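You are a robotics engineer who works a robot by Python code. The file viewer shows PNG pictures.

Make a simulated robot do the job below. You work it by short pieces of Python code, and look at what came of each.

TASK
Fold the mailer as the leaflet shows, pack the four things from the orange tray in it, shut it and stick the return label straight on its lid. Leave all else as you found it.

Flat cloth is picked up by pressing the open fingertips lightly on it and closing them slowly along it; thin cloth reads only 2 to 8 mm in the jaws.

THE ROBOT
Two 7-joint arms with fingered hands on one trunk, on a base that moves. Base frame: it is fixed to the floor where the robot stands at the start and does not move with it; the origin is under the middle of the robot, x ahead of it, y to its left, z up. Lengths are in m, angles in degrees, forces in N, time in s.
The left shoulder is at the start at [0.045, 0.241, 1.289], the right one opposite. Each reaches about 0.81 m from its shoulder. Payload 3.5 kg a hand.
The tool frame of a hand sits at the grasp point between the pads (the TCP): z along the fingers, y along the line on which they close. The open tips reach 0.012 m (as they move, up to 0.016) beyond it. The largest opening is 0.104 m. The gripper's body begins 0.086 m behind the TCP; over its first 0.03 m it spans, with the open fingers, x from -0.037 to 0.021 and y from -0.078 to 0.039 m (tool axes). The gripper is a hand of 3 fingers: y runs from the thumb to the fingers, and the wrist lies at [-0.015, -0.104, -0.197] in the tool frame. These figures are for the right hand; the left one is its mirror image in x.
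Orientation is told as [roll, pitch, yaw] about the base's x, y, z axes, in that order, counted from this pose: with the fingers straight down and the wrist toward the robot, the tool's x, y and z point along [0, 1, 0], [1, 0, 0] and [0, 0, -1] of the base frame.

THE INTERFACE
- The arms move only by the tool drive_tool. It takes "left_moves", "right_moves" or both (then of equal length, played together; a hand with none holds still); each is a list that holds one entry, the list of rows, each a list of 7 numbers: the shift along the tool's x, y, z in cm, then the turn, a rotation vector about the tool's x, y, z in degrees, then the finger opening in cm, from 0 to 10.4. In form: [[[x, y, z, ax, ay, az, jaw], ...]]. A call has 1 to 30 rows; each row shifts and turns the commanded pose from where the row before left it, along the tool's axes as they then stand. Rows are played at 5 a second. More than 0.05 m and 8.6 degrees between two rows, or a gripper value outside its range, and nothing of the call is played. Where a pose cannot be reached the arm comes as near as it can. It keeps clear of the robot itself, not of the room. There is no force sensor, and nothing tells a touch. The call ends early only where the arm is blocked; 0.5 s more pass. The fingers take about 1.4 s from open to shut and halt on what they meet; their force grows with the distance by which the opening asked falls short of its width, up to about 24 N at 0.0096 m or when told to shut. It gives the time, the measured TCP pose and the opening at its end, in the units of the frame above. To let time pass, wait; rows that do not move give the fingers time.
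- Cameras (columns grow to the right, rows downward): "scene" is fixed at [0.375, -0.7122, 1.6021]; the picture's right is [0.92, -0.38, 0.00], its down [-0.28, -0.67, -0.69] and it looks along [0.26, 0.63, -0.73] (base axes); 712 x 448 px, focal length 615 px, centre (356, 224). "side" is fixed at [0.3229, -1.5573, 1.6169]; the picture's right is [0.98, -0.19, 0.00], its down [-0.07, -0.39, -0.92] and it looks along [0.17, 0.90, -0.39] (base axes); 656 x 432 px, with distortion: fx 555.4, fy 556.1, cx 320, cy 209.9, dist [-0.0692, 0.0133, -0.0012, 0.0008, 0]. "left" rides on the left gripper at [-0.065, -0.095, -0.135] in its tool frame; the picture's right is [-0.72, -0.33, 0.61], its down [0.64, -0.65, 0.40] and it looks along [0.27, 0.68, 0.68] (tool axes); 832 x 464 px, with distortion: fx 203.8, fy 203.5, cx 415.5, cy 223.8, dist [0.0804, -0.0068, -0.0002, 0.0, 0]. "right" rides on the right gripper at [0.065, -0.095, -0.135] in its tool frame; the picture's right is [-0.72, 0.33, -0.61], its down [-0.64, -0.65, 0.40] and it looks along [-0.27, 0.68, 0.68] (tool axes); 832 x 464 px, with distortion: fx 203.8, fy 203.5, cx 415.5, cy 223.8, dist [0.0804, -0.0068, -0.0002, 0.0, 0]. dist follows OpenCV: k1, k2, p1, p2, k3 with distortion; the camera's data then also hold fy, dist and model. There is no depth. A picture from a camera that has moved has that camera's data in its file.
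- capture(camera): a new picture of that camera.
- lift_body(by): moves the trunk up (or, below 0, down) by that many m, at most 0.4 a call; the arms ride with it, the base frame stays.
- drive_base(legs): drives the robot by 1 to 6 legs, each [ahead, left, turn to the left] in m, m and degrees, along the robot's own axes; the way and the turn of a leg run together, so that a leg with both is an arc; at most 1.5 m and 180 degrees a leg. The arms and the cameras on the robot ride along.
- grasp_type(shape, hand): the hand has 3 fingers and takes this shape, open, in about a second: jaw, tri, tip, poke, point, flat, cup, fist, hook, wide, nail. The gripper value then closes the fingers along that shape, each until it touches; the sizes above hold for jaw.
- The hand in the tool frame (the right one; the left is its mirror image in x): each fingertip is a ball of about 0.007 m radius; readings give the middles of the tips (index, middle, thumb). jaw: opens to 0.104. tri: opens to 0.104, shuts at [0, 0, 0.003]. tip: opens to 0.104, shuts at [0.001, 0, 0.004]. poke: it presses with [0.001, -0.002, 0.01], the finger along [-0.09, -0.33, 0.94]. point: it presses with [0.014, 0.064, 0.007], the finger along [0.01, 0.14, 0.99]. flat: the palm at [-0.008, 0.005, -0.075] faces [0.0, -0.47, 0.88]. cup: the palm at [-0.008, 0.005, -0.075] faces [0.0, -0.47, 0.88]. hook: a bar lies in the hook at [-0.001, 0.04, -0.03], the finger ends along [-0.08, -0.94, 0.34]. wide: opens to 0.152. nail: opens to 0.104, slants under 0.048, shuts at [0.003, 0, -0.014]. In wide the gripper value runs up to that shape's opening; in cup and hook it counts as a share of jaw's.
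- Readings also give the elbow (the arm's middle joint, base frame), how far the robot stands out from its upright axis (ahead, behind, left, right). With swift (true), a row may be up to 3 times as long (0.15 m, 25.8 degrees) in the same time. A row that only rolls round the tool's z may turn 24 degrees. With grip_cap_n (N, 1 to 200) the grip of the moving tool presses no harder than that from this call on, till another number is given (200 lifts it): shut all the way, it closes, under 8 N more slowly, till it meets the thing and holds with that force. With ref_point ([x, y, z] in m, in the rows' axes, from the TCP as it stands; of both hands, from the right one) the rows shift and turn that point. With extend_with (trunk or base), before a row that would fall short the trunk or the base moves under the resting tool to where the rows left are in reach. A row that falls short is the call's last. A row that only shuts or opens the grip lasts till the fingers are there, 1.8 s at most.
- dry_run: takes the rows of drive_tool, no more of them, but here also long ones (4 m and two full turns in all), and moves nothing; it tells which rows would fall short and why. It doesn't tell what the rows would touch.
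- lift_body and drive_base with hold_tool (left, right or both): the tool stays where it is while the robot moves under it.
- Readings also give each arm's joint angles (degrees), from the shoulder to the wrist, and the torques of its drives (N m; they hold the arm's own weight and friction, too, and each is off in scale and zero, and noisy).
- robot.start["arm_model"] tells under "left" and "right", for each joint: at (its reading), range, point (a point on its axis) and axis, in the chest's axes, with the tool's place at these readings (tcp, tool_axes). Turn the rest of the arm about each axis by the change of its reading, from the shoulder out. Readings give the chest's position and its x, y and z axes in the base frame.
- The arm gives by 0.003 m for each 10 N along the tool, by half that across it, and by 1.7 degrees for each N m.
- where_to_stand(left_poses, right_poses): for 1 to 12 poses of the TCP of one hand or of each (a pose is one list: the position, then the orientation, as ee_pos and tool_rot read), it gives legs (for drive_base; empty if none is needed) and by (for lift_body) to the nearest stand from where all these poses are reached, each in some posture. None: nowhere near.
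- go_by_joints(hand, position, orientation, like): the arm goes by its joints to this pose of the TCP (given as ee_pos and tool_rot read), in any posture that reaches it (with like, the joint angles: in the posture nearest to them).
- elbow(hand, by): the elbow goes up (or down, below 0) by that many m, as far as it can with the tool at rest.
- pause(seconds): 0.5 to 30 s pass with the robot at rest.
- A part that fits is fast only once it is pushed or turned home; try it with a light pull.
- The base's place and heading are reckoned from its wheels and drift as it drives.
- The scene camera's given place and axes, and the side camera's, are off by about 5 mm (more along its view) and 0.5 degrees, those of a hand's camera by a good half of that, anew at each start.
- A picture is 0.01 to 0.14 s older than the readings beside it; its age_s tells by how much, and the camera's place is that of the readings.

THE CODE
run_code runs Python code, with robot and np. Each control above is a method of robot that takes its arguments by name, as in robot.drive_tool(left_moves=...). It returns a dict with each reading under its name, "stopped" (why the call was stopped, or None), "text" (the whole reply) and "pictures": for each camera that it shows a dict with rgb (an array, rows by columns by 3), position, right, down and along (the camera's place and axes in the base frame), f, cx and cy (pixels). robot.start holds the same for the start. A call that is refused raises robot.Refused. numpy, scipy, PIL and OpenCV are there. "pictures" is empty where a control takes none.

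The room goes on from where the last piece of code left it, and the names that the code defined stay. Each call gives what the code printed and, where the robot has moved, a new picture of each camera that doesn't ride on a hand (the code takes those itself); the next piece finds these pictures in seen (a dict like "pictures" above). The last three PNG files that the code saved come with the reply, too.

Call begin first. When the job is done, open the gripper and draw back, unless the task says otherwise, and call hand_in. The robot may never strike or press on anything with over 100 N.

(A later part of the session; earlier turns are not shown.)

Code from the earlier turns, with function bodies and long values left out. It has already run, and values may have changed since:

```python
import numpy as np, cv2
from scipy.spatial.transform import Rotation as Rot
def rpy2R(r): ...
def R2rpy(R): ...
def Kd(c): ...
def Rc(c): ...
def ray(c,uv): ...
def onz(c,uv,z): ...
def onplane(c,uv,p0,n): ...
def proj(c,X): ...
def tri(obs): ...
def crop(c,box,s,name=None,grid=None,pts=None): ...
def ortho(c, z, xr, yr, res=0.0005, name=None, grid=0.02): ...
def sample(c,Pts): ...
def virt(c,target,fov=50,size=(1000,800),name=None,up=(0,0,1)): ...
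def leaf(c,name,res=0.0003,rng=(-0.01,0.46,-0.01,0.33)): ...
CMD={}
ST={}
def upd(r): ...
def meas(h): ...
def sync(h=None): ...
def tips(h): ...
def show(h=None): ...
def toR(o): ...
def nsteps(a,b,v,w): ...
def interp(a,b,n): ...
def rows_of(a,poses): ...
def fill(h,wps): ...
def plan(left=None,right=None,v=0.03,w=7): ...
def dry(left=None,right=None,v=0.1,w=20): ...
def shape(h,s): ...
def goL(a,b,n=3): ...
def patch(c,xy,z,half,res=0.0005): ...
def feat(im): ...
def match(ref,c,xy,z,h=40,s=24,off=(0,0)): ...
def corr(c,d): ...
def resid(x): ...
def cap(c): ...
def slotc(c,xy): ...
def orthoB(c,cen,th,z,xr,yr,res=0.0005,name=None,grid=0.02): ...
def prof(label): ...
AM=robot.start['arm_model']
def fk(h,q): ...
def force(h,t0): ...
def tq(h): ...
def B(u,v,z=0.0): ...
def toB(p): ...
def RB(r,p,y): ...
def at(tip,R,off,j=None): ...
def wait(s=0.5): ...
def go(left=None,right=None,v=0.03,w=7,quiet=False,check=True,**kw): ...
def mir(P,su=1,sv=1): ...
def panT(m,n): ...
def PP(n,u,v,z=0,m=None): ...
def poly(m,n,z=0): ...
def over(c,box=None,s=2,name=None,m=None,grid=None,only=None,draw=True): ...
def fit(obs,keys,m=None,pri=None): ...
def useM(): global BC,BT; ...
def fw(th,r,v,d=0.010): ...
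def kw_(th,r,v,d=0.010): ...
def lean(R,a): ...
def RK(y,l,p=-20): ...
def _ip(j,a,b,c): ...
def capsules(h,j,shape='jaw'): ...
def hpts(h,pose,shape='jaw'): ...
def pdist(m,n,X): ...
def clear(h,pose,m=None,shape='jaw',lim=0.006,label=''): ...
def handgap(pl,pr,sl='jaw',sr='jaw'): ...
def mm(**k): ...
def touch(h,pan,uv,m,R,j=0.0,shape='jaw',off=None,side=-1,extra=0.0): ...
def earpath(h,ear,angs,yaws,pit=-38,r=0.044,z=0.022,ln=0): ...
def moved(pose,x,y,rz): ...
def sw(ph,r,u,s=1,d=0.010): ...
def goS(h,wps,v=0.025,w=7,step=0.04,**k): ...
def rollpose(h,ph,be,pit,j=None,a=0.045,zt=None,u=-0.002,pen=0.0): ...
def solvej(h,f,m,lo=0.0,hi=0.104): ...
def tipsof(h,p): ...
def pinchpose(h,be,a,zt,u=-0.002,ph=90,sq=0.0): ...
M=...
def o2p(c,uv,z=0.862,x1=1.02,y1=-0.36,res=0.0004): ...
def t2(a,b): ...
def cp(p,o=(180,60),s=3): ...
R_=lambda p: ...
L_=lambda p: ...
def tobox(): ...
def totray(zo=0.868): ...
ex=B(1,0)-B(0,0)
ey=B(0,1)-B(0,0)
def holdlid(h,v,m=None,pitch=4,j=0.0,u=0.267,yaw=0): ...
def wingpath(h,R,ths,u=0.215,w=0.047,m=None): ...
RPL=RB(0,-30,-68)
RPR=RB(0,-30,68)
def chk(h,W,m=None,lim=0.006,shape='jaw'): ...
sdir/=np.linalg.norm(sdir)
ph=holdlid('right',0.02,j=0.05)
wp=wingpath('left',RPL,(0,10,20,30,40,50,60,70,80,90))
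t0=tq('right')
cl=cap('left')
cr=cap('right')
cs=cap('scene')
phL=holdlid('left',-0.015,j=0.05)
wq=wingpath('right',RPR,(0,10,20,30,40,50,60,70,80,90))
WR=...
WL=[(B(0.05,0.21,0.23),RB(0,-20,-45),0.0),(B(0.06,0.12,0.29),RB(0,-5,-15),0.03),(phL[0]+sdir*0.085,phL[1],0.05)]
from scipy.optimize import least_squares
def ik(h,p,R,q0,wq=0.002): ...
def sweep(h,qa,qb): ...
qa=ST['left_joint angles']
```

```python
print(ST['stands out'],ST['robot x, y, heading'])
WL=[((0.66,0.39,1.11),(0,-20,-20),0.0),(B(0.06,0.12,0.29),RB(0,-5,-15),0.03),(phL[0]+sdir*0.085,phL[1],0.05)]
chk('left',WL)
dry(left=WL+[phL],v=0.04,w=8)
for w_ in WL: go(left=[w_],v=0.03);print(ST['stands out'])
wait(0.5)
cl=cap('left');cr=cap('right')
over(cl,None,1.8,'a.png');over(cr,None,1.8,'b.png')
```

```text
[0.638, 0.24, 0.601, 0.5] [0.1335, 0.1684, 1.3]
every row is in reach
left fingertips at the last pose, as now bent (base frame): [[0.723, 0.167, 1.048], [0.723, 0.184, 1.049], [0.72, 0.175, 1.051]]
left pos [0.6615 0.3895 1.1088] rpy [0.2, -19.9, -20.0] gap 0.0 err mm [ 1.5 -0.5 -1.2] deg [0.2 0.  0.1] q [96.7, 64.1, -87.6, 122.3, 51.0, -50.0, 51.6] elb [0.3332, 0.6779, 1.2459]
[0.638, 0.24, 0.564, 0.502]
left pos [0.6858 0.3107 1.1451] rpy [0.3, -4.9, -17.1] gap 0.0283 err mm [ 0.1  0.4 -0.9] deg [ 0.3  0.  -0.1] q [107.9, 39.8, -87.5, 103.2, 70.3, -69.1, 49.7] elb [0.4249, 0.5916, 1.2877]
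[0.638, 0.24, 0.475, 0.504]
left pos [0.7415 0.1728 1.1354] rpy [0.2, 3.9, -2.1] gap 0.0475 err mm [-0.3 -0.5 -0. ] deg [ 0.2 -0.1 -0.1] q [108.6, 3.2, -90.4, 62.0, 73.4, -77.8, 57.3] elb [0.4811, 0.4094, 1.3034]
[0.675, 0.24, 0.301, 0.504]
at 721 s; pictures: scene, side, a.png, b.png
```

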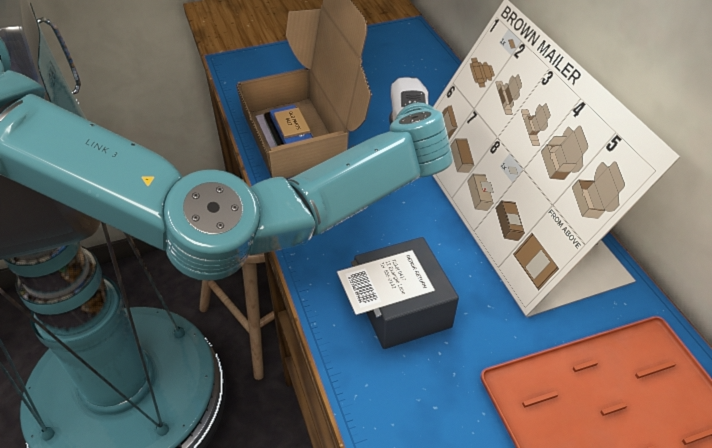

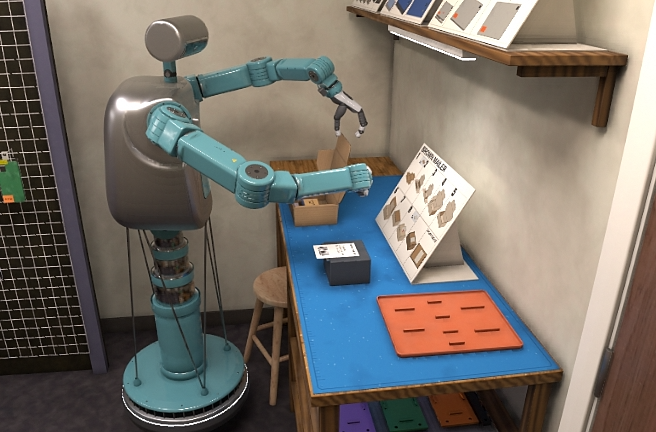

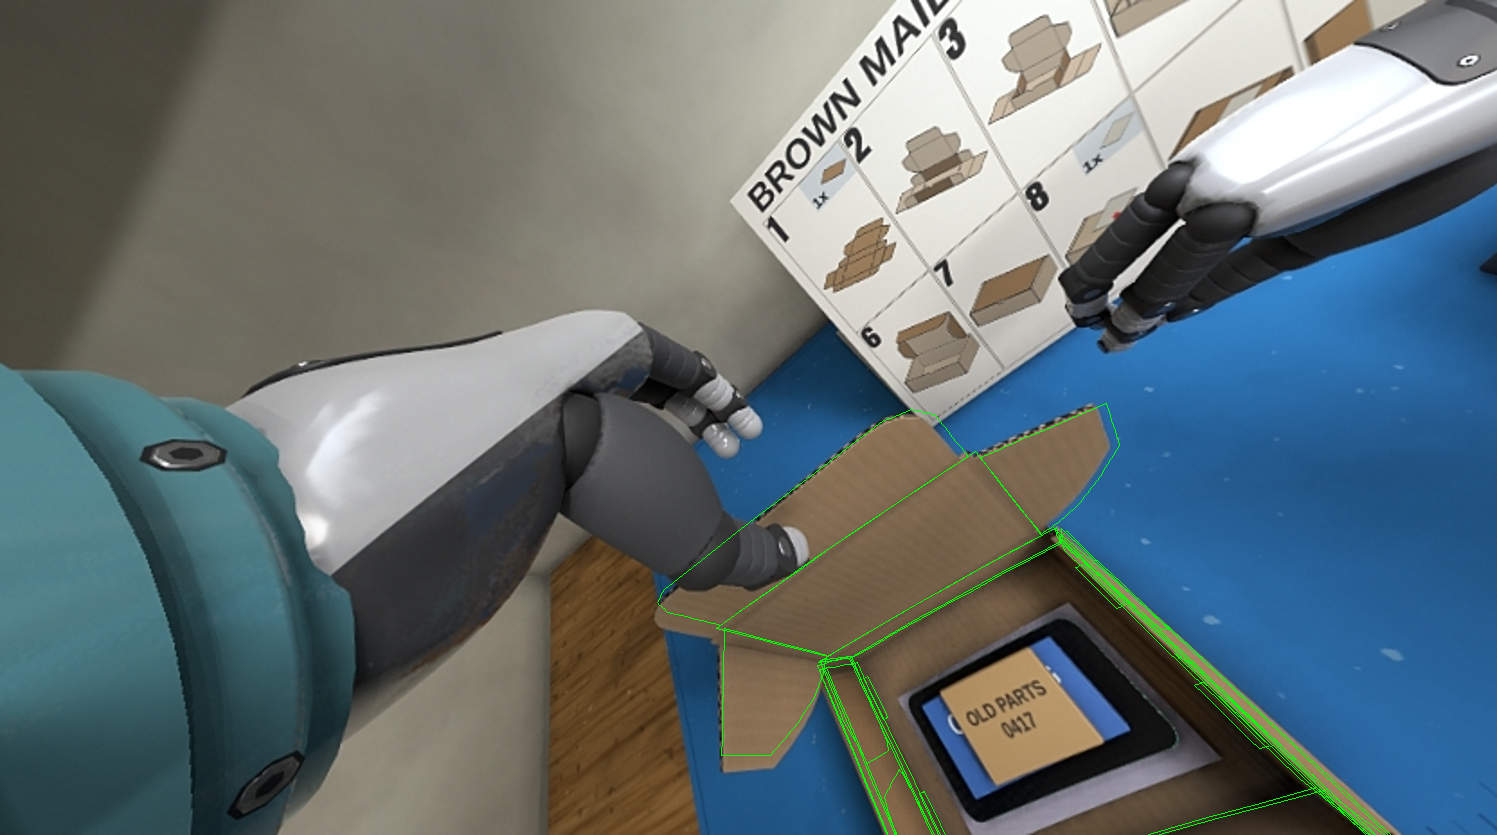

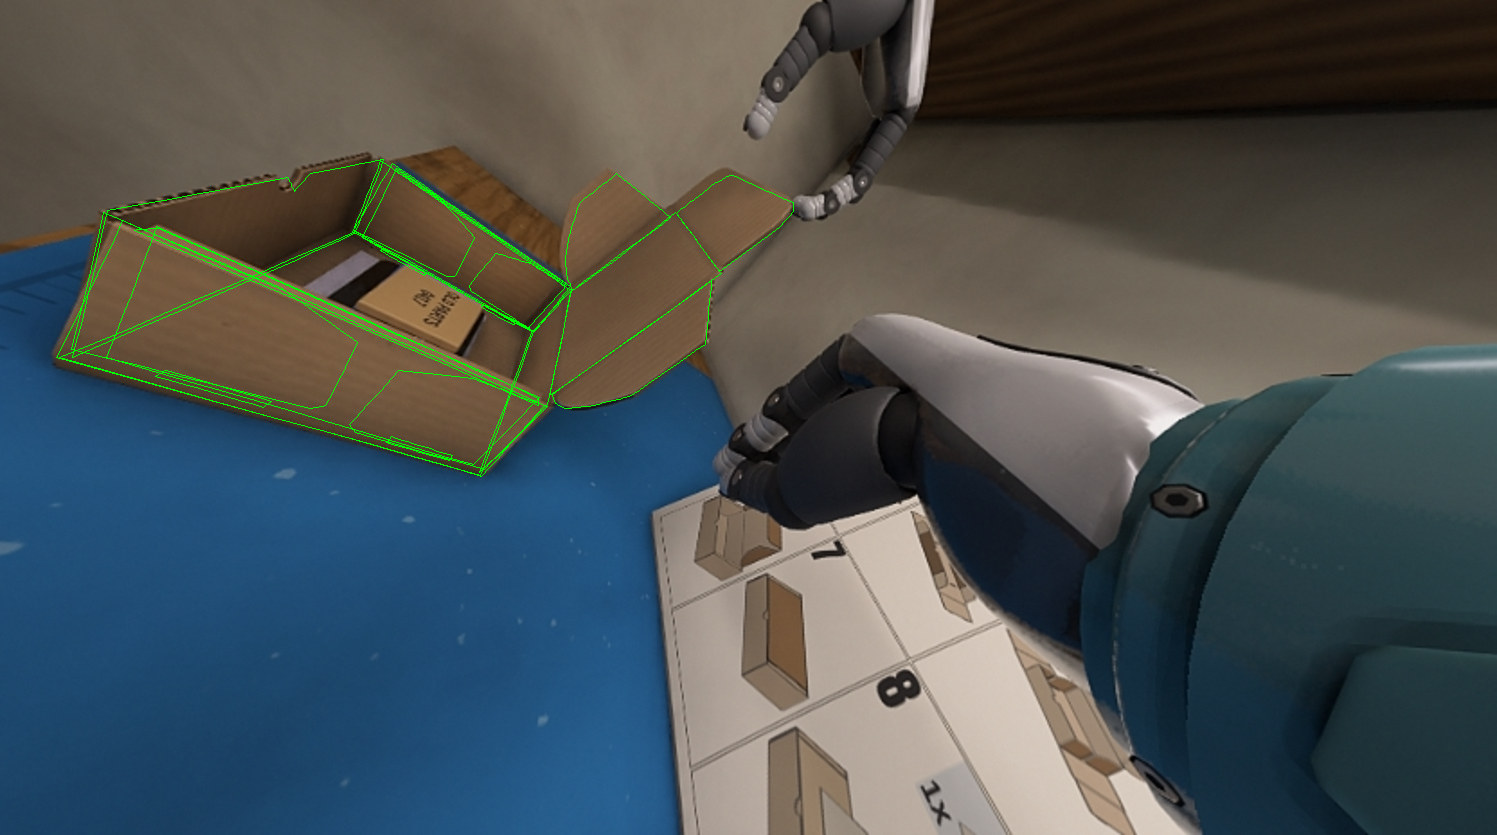

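```python
M['y']+=0.0015;useM()
phL=holdlid('left',-0.015,j=0.05);wq=wingpath('right',RPR,(0,10,20,30,40,50,60,70,80,90))
go(left=[(phL[0]+sdir*0.06,phL[1],0.05),(phL[0]+0.002*sdir,phL[1],0.04)],v=0.015)
go(left=[(None,None,0.0)],grip_cap_n=18);wait(0.5);t0=tq('left')
go(left=[(phL[0]-0.001*sdir,None,0.0)]);wait(0.5);print(force('left',t0))
go(right=[(wq[0][0][0]+0.015*ex,RPR,0)],v=0.02)
go(right=[p for p,_ in wq],v=0.008);wait(0.5);print(force('left',t0))
cl=cap('left');over(cl,(250,100,750,464),2.2,'a.png',m=wq[9][1],only=['lid','wL','wR','T'])
go(right=[p for p,_ in wq[8:4:-1]]+[(wq[5][0][0]-0.03*ey+0.01*ex,RPR,0),(wq[5][0][0]-0.06*ey,RPR,0)],v=0.012);wait(0.5)
cl=cap('left');over(cl,(250,100,750,464),2.2,'b.png',m=mm(wR=55),only=['lid','wL','wR','T'])
cr=cap('right');over(cr,(0,50,600,400),2.2,'c.png',m=mm(wR=55),only=['lid','wL','wR','T'])
```

```text
left pos [0.723  0.1755 1.0541] rpy [0.3, 3.8, -2.1] gap 0.0404 err mm [-0.4  0.1 -0.4] deg [ 0.3 -0.2 -0.1] q [101.1, 7.2, -93.9, 73.1, 65.5, -74.0, 66.9] elb [0.4867, 0.4312, 1.2652]
left pos [0.7227 0.175  1.0538] rpy [0.3, 3.9, -2.3] gap 0.0002 err mm [-0.7 -0.4 -0.7] deg [ 0.3 -0.1 -0.3] q [101.1, 7.1, -93.9, 73.1, 65.6, -74.0, 66.8] elb [0.4826, 0.4315, 1.262]
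left pos [0.7229 0.1736 1.0531] rpy [0.2, 3.7, -2.4] gap 0.0001 err mm [ 0.2 -1.9  1.5] deg [ 0.2 -0.3 -0.4] q [101.0, 7.3, -93.9, 73.4, 65.3, -73.9, 67.0] elb [0.4826, 0.4315, 1.262]
[ 0.9825 -0.4512  4.1582]
right pos [0.7466 0.047  0.9974] rpy [-0.1, -30.2, 66.1] gap 0.0002 err mm [0.1 1.6 1.3] deg [ 0.1 -0.2  0. ] q [66.6, 39.9, -62.5, 70.8, 123.5, -44.0, -65.0] elb [0.4252, -0.2356, 1.1254]
right pos [0.6591 0.0788 1.0134] rpy [-0.1, -30.2, 66.0] gap 0.0002 err mm [ 0.2 -0.3  0.6] deg [ 0.1 -0.2 -0.1] q [66.5, 52.4, -70.9, 100.7, 111.5, -28.1, -43.5] elb [0.3851, -0.2824, 1.1436]
[0.6671 1.2224 4.8066]
right pos [ 0.68   -0.0126  1.0068] rpy [-0.2, -30.2, 66.1] gap 0.0002 err mm [-1.5  1.4 -0.2] deg [ 0.1 -0.2 -0. ] q [59.4, 57.0, -59.3, 89.3, 127.7, -42.1, -64.7] elb [0.3597, -0.3025, 1.1414]
at 736 s; pictures: scene, side, a.png, b.png, c.png
```

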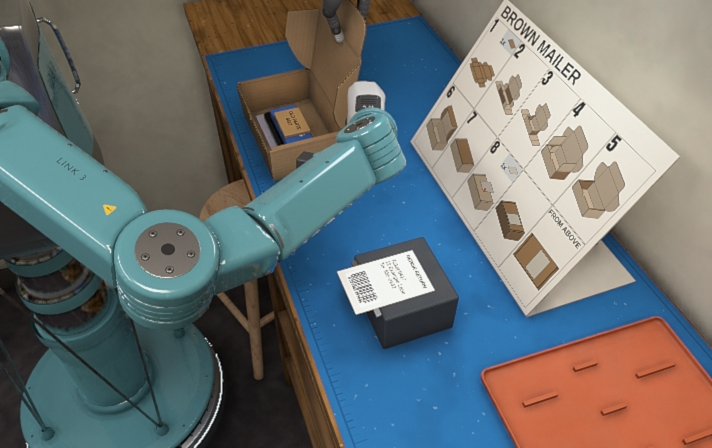

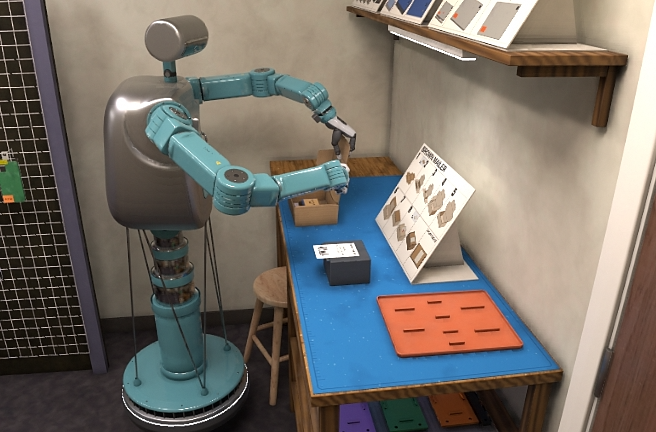

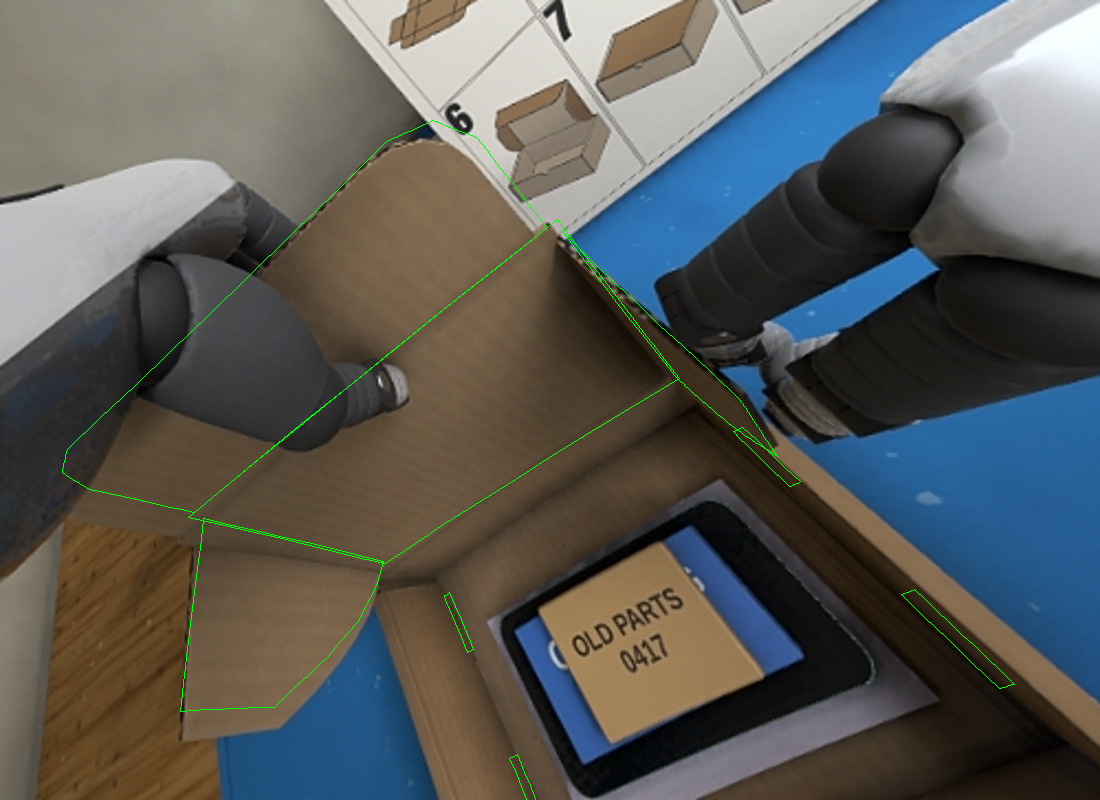

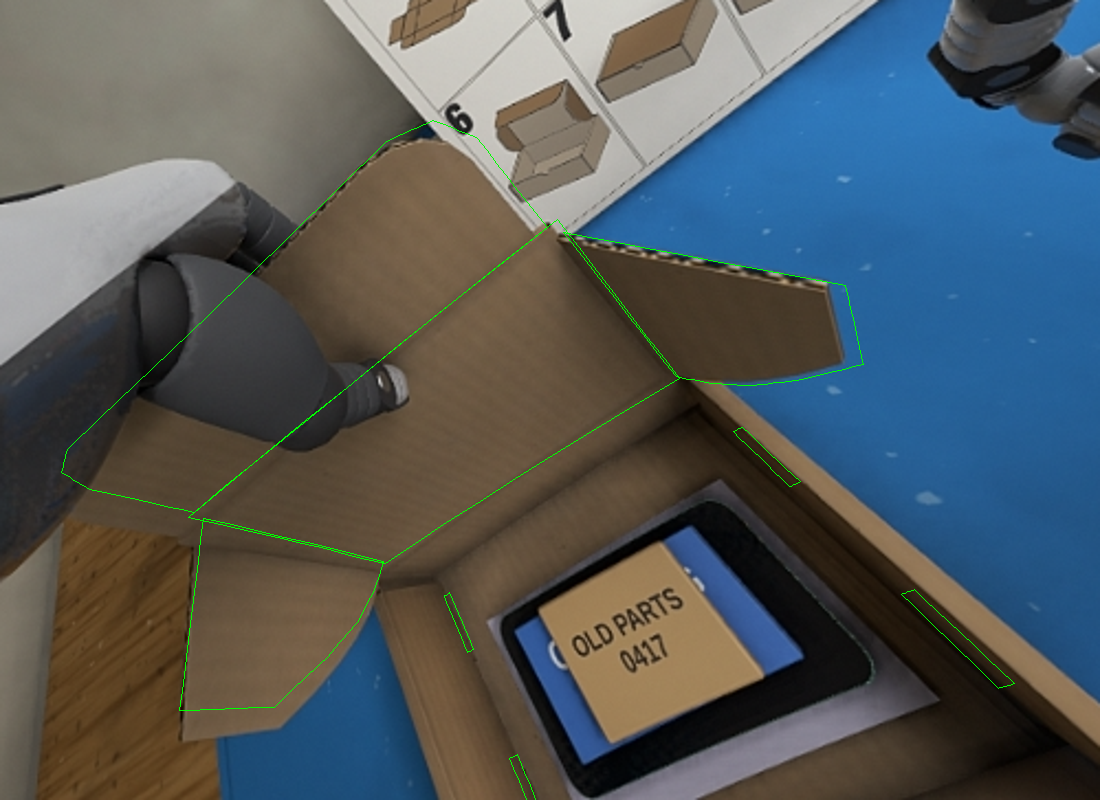

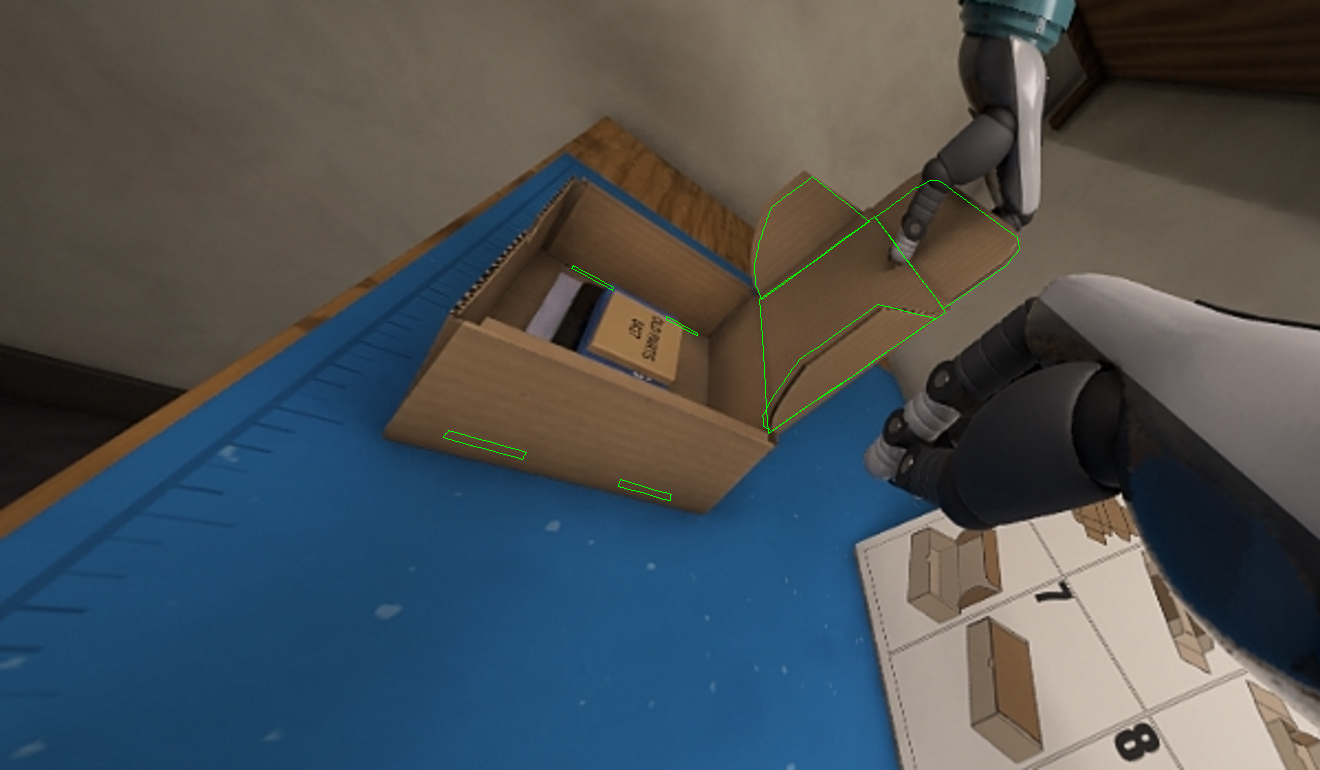

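```python
M['wR']=55;M['y']+=0.002;useM()
def tuckpose(t,d=0.042,v=-0.015,j=0.0,m=None,yaw=0):
    m2=dict(m or M);m2['T']=t
    p=np.interp(t,[0,20,45,70,100,125,135],[-3,-23,-42,-57,-70,-80,-84])
    return at(PP('T',0.271+d,v,-0.0015,m2),RB(0,p,yaw),(0,0,0.003),j),m2
TS=[0,10,20,30,45,60,70,85,100,112,125]
for t in TS:
    p,m2=tuckpose(t);clear('left',p,m2,lim=0.012,label=str(t)+str(np.round(p[0],3))+str(handgap(p,(CMD['right'][0],CMD['right'][1],0))))
d=dry(left=[tuckpose(t)[0] for t in TS],v=0.04,w=8)
q=ST['left_joint angles']
for t in TS:
    p,_=tuckpose(t);q,e=ik('left',p[0],p[1],q);print(t,np.round(q),np.round(fk('left',q)[2][3],2))
```

```text
0[0.733 0.177 1.097]('cam', 'palm', 171) left T:mid2 -7,thb2 -6,idx2 -5
10[0.725 0.177 1.098]('cam', 'palm', 167) left T:mid2 -7,thb2 -6,idx2 -5
20[0.717 0.178 1.098]('cam', 'palm', 166) left T:mid2 -7,thb2 -6,idx2 -5
30[0.71  0.178 1.096]('cam', 'palm', 167) left T:mid2 -7,thb2 -6,idx2 -5
45[0.699 0.178 1.092]('idx2', 'mid0', 168) left T:mid2 -7,thb2 -6,idx2 -5
60[0.69  0.179 1.084]('idx2', 'mid0', 166) left T:mid2 -7,thb2 -6,idx2 -5
70[0.686 0.179 1.078]('idx2', 'mid0', 166) left T:mid2 -7,thb2 -7,idx2 -6
85[0.681 0.179 1.068]('idx2', 'mid0', 165) left T:mid2 -7,thb2 -7,idx2 -6
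100[0.678 0.179 1.057]('idx2', 'mid0', 164) left T:mid2 -7,thb2 -7,idx2 -6
112[0.679 0.179 1.048]('idx2', 'mid0', 164) left T:mid2 -7,thb2 -7,idx2 -6
125[0.681 0.179 1.039]('idx1', 'mid0', 164) left T:mid2 -7,thb2 -7,idx2 -6
every row is in reach
left fingertips at the last pose, as now bent (base frame): [[0.684, 0.172, 1.042], [0.685, 0.191, 1.041], [0.682, 0.18, 1.029]]
0 [105.   9. -93.  77.  62. -74.  70.] [0.48 0.44 1.28]
10 [104.  13. -96.  90.  49. -75.  82.] [0.48 0.46 1.28]
20 [103.  14. -98.  99.  35. -78.  92.] [0.48 0.47 1.27]
30 [ 102.   15. -101.  105.   25.  -82.   98.] [0.48 0.47 1.26]
45 [  99.   14. -107.  110.    9.  -89.  106.] [0.48 0.47 1.25]
60 [  96.   12. -112.  111.   -4.  -96.  111.] [0.48 0.46 1.23]
70 [  94.   11. -116.  110.  -11. -100.  114.] [0.48 0.45 1.22]
85 [  92.    9. -121.  108.  -19. -104.  117.] [0.48 0.44 1.2 ]
100 [  89.    6. -125.  103.  -26. -108.  120.] [0.48 0.43 1.18]
112 [  86.    4. -128.   98.  -31. -110.  122.] [0.48 0.42 1.17]
125 [  83.    2. -131.   92.  -35. -112.  125.] [0.48 0.41 1.15]
at 736 s; pictures: scene, side
```

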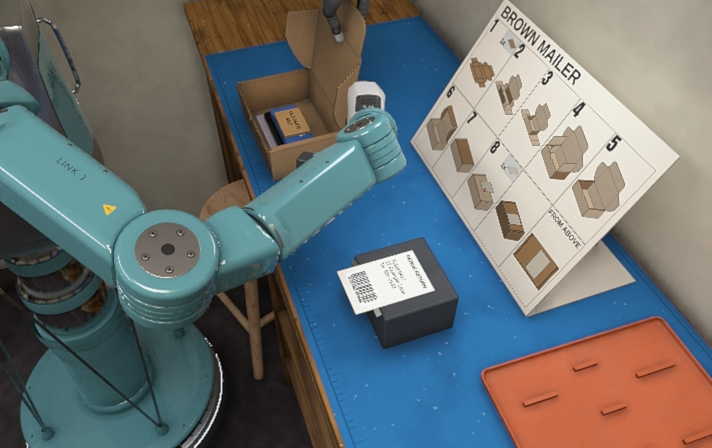

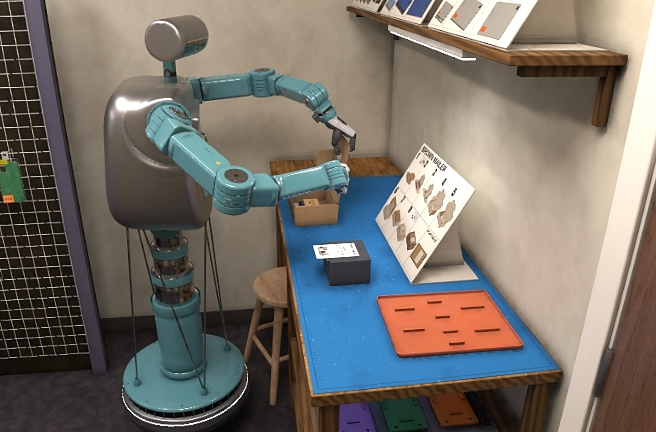

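```python
go(left=[(phL[0]+0.002*sdir,None,0.0)],quiet=True)
go(left=[(None,None,0.03)],quiet=True);wait(0.5)
TP={t:tuckpose(t,v=0.005) for t in TS}
p0=TP[0][0]
go(left=[(p0[0],p0[1],0.03)],v=0.012);wait(0.5)
go(left=[(None,None,0.0)],grip_cap_n=16);wait(0.5);t0=tq('left')
for t in (10,20,30):
    go(left=[TP[t][0]],v=0.005,w=5,quiet=True)
wait(0.5);show('left');print(force('left',t0))
cr=cap('right');over(cr,(150,30,600,330),2.6,'a.png',m=TP[30][1],only=['lid','wL','wR','T','K'])
go(left=[TP[t][0] for t in (45,60,70)],v=0.005,w=5);wait(0.5)
cr=cap('right');over(cr,(150,30,600,330),2.6,'b.png',m=TP[70][1],only=['lid','wL','wR','T','K'])
```

```text
left pos [0.7325 0.1964 1.0972] rpy [0.0, -2.8, -2.3] gap 0.0311 err mm [-1.  -0.7 -0.2] deg [ 0.   0.2 -0.3] q [105.1, 12.5, -93.6, 80.4, 62.3, -73.8, 69.4] elb [0.4806, 0.4596, 1.2818]
left pos [0.7324 0.1965 1.0967] rpy [0.1, -2.7, -2.3] gap 0.0 err mm [-1.1 -0.6 -0.7] deg [ 0.1  0.3 -0.3] q [105.0, 12.5, -93.6, 80.3, 62.4, -73.8, 69.3] elb [0.4806, 0.4596, 1.2818]
left pos [0.7082 0.1968 1.0995] rpy [0.0, -30.7, -2.1] gap 0.0 err mm [-2.2 -1.1  3.1] deg [-0.  -0.1 -0.1] q [102.6, 18.4, -102.6, 107.6, 24.2, -80.6, 99.1] elb [0.4762, 0.4892, 1.2728]
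[ 0.7695 -2.3744  4.0082]
left pos [0.6835 0.1974 1.0835] rpy [0.1, -57.5, -2.4] gap 0.0 err mm [-2.8 -1.3  5.1] deg [ 0.  -0.5 -0.3] q [95.6, 14.5, -117.6, 113.5, -12.6, -99.1, 114.7] elb [0.481, 0.4723, 1.2281]
at 749 s; pictures: scene, side, a.png, b.png
```

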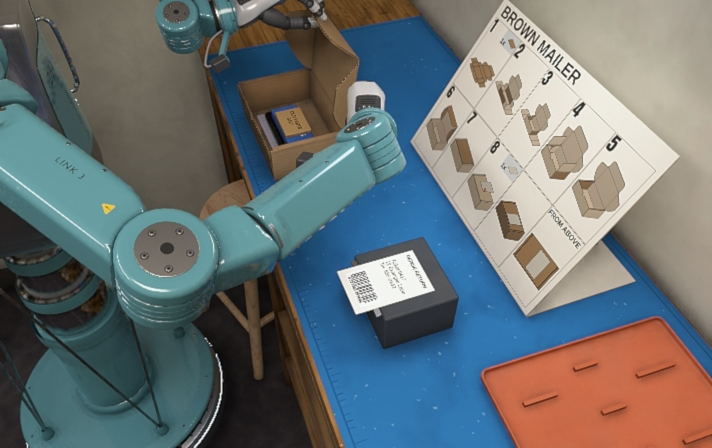

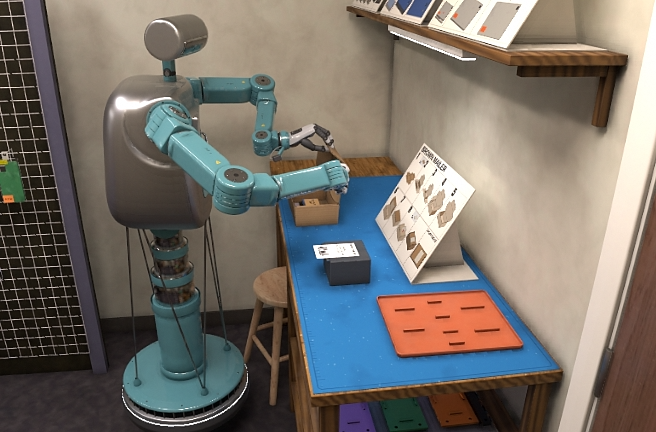

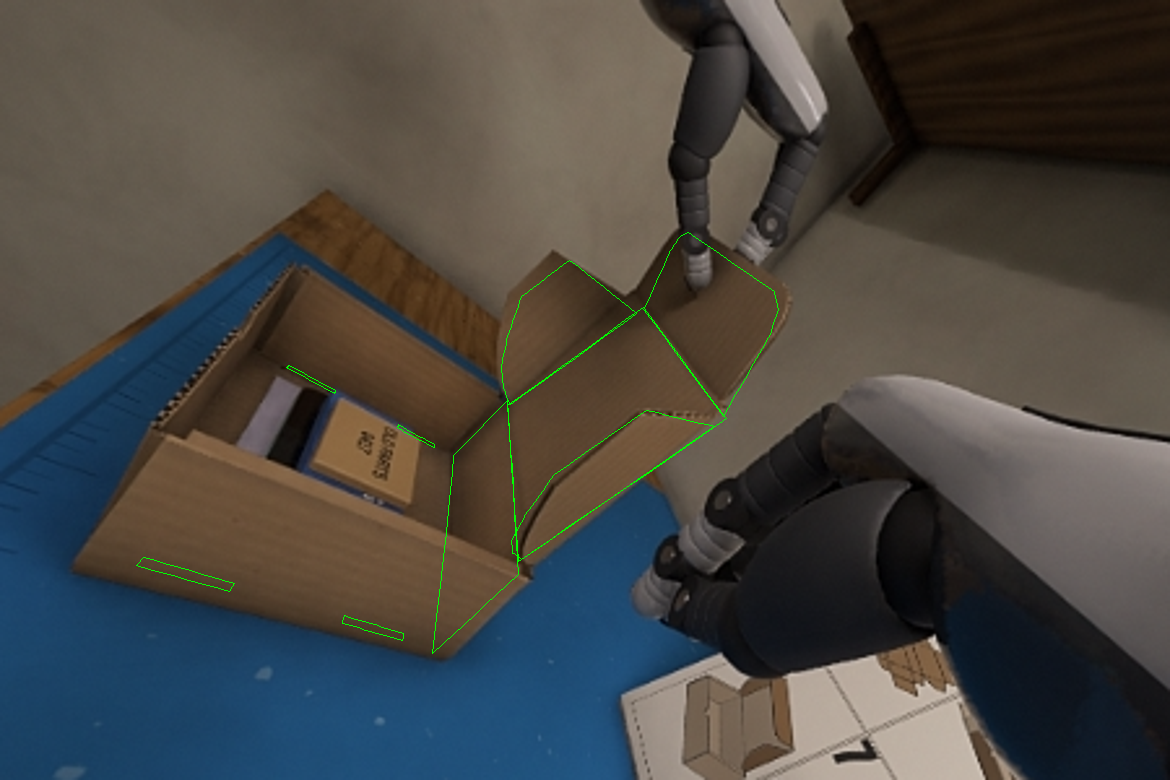

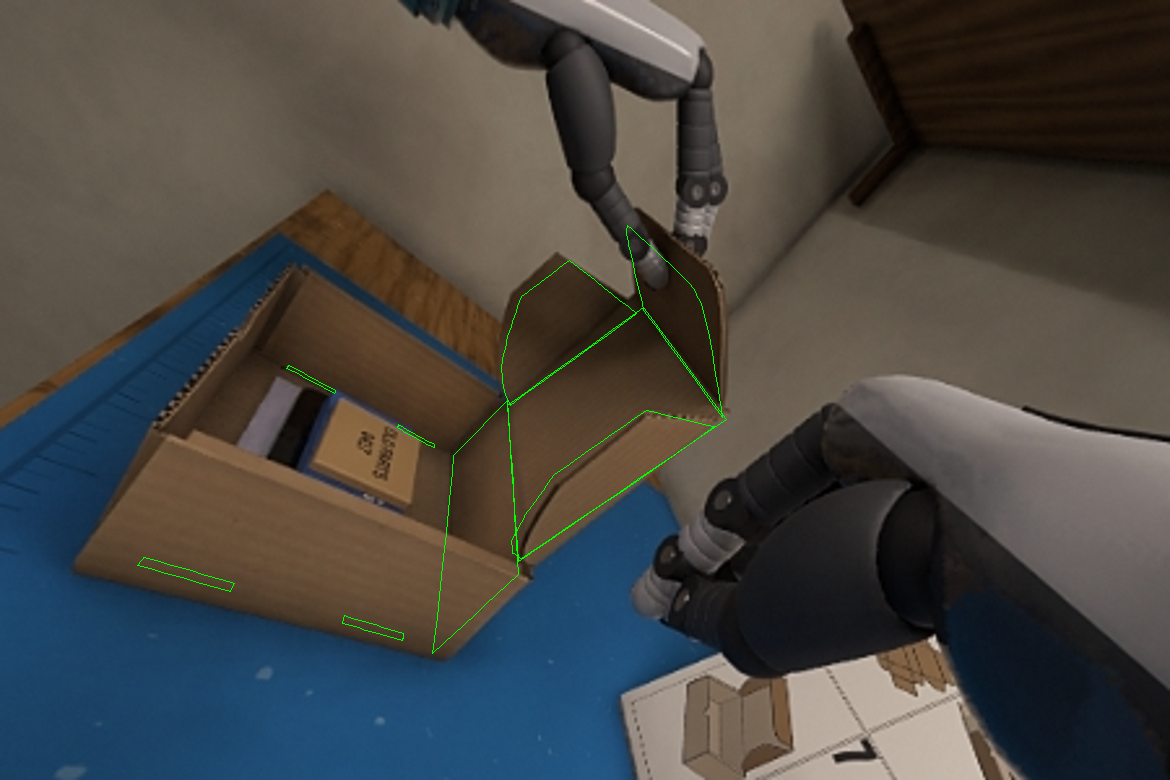

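```python
go(left=[TP[t][0] for t in (85,100,112,125)],v=0.005,w=5,grip_cap_n=8);wait(0.5)
cr=cap('right');over(cr,(150,30,600,330),2.6,'a.png',m=TP[125][1],only=['lid','wL','wR','T','K'])
cs=cap('scene');over(cs,(200,0,420,200),4.5,'c.png',draw=False)
```

```text
left pos [0.6814 0.1978 1.0449] rpy [0.0, -81.0, -2.1] gap 0.0 err mm [-0.5 -1.1  6.2] deg [-0.  -1.  -0.1] q [75.3, 11.3, -120.1, 93.6, -49.7, -104.8, 117.1] elb [0.4598, 0.4575, 1.1246]
at 752 s; pictures: scene, side, a.png, c.png
```

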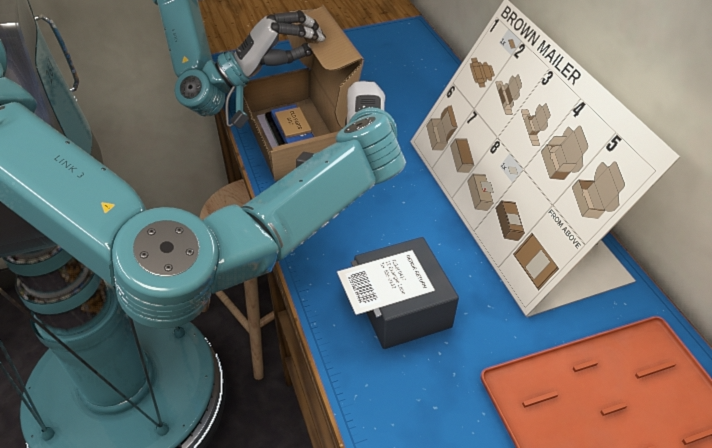

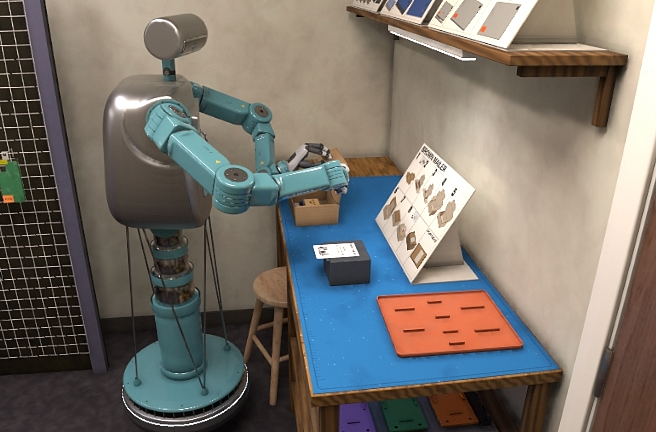

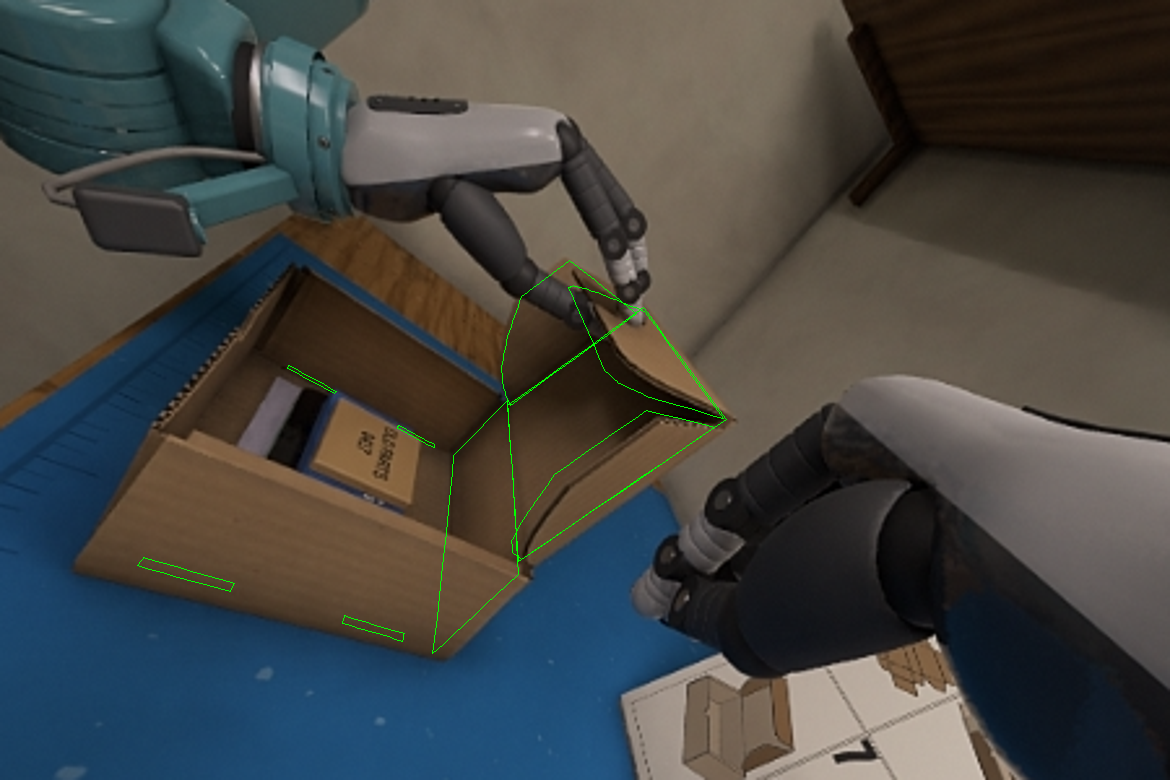

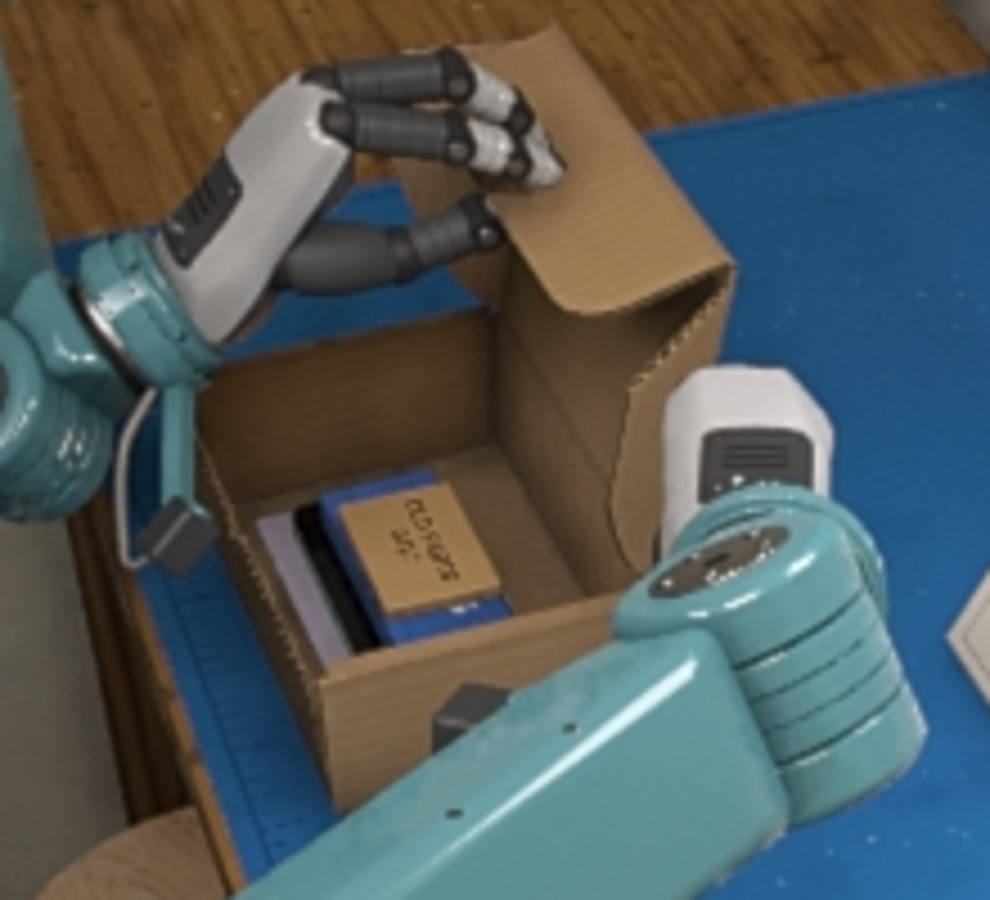

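```python
p=tuckpose(134,v=0.005)[0]
go(left=[(p[0],TP[125][0][1],0.0)],v=0.004);wait(0.5)
cr=cap('right');over(cr,(150,30,600,330),2.6,'a.png',m=mm(T=123,lid=-11.5),only=['lid','wL','wR','T','K'])
go(left=[TP[t][0] for t in (125,112,100,85)]+[tuckpose(78,v=0.005)[0]],v=0.007,w=6)
go(left=[(None,None,0.04)],quiet=True);wait(0.5)
Rn=CMD['left'][1]
go(left=[(CMD['left'][0]-0.06*Rn[:,2],None,0.04)],v=0.015,grip_cap_n=200);wait(0.5)
cr=cap('right');over(cr,(150,30,600,330),2.6,'b.png',m=mm(T=78),only=['lid','wL','wR','T','K'])
cl=cap('left');over(cl,None,1.6,'c.png',m=mm(T=78),only=['lid','wL','wR','T','K'])
```

```text
left pos [0.6837 0.1973 1.0405] rpy [-0.1, -81.1, -2.0] gap 0.0004 err mm [-1.  -1.5  7.9] deg [-0.1 -1.1 -0.1] q [72.5, 12.1, -117.1, 91.9, -52.8, -102.2, 116.2] elb [0.4531, 0.4562, 1.1118]
left pos [0.6817 0.1983 1.0742] rpy [0.5, -60.5, -2.4] gap 0.0004 err mm [-1.7 -0.5  1.1] deg [ 0.2 -0.   0. ] q [76.5, 19.4, -102.5, 111.4, -31.1, -94.0, 99.5] elb [0.4585, 0.495, 1.1393]
left pos [0.6292 0.2006 1.1021] rpy [0.4, -60.5, -2.4] gap 0.0369 err mm [-2.  -0.1 -0.6] deg [ 0.2 -0.  -0.1] q [76.9, 19.7, -101.8, 124.0, -31.4, -104.1, 92.7] elb [0.4576, 0.4963, 1.1431]
at 760 s; pictures: scene, side, a.png, b.png, c.png
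```

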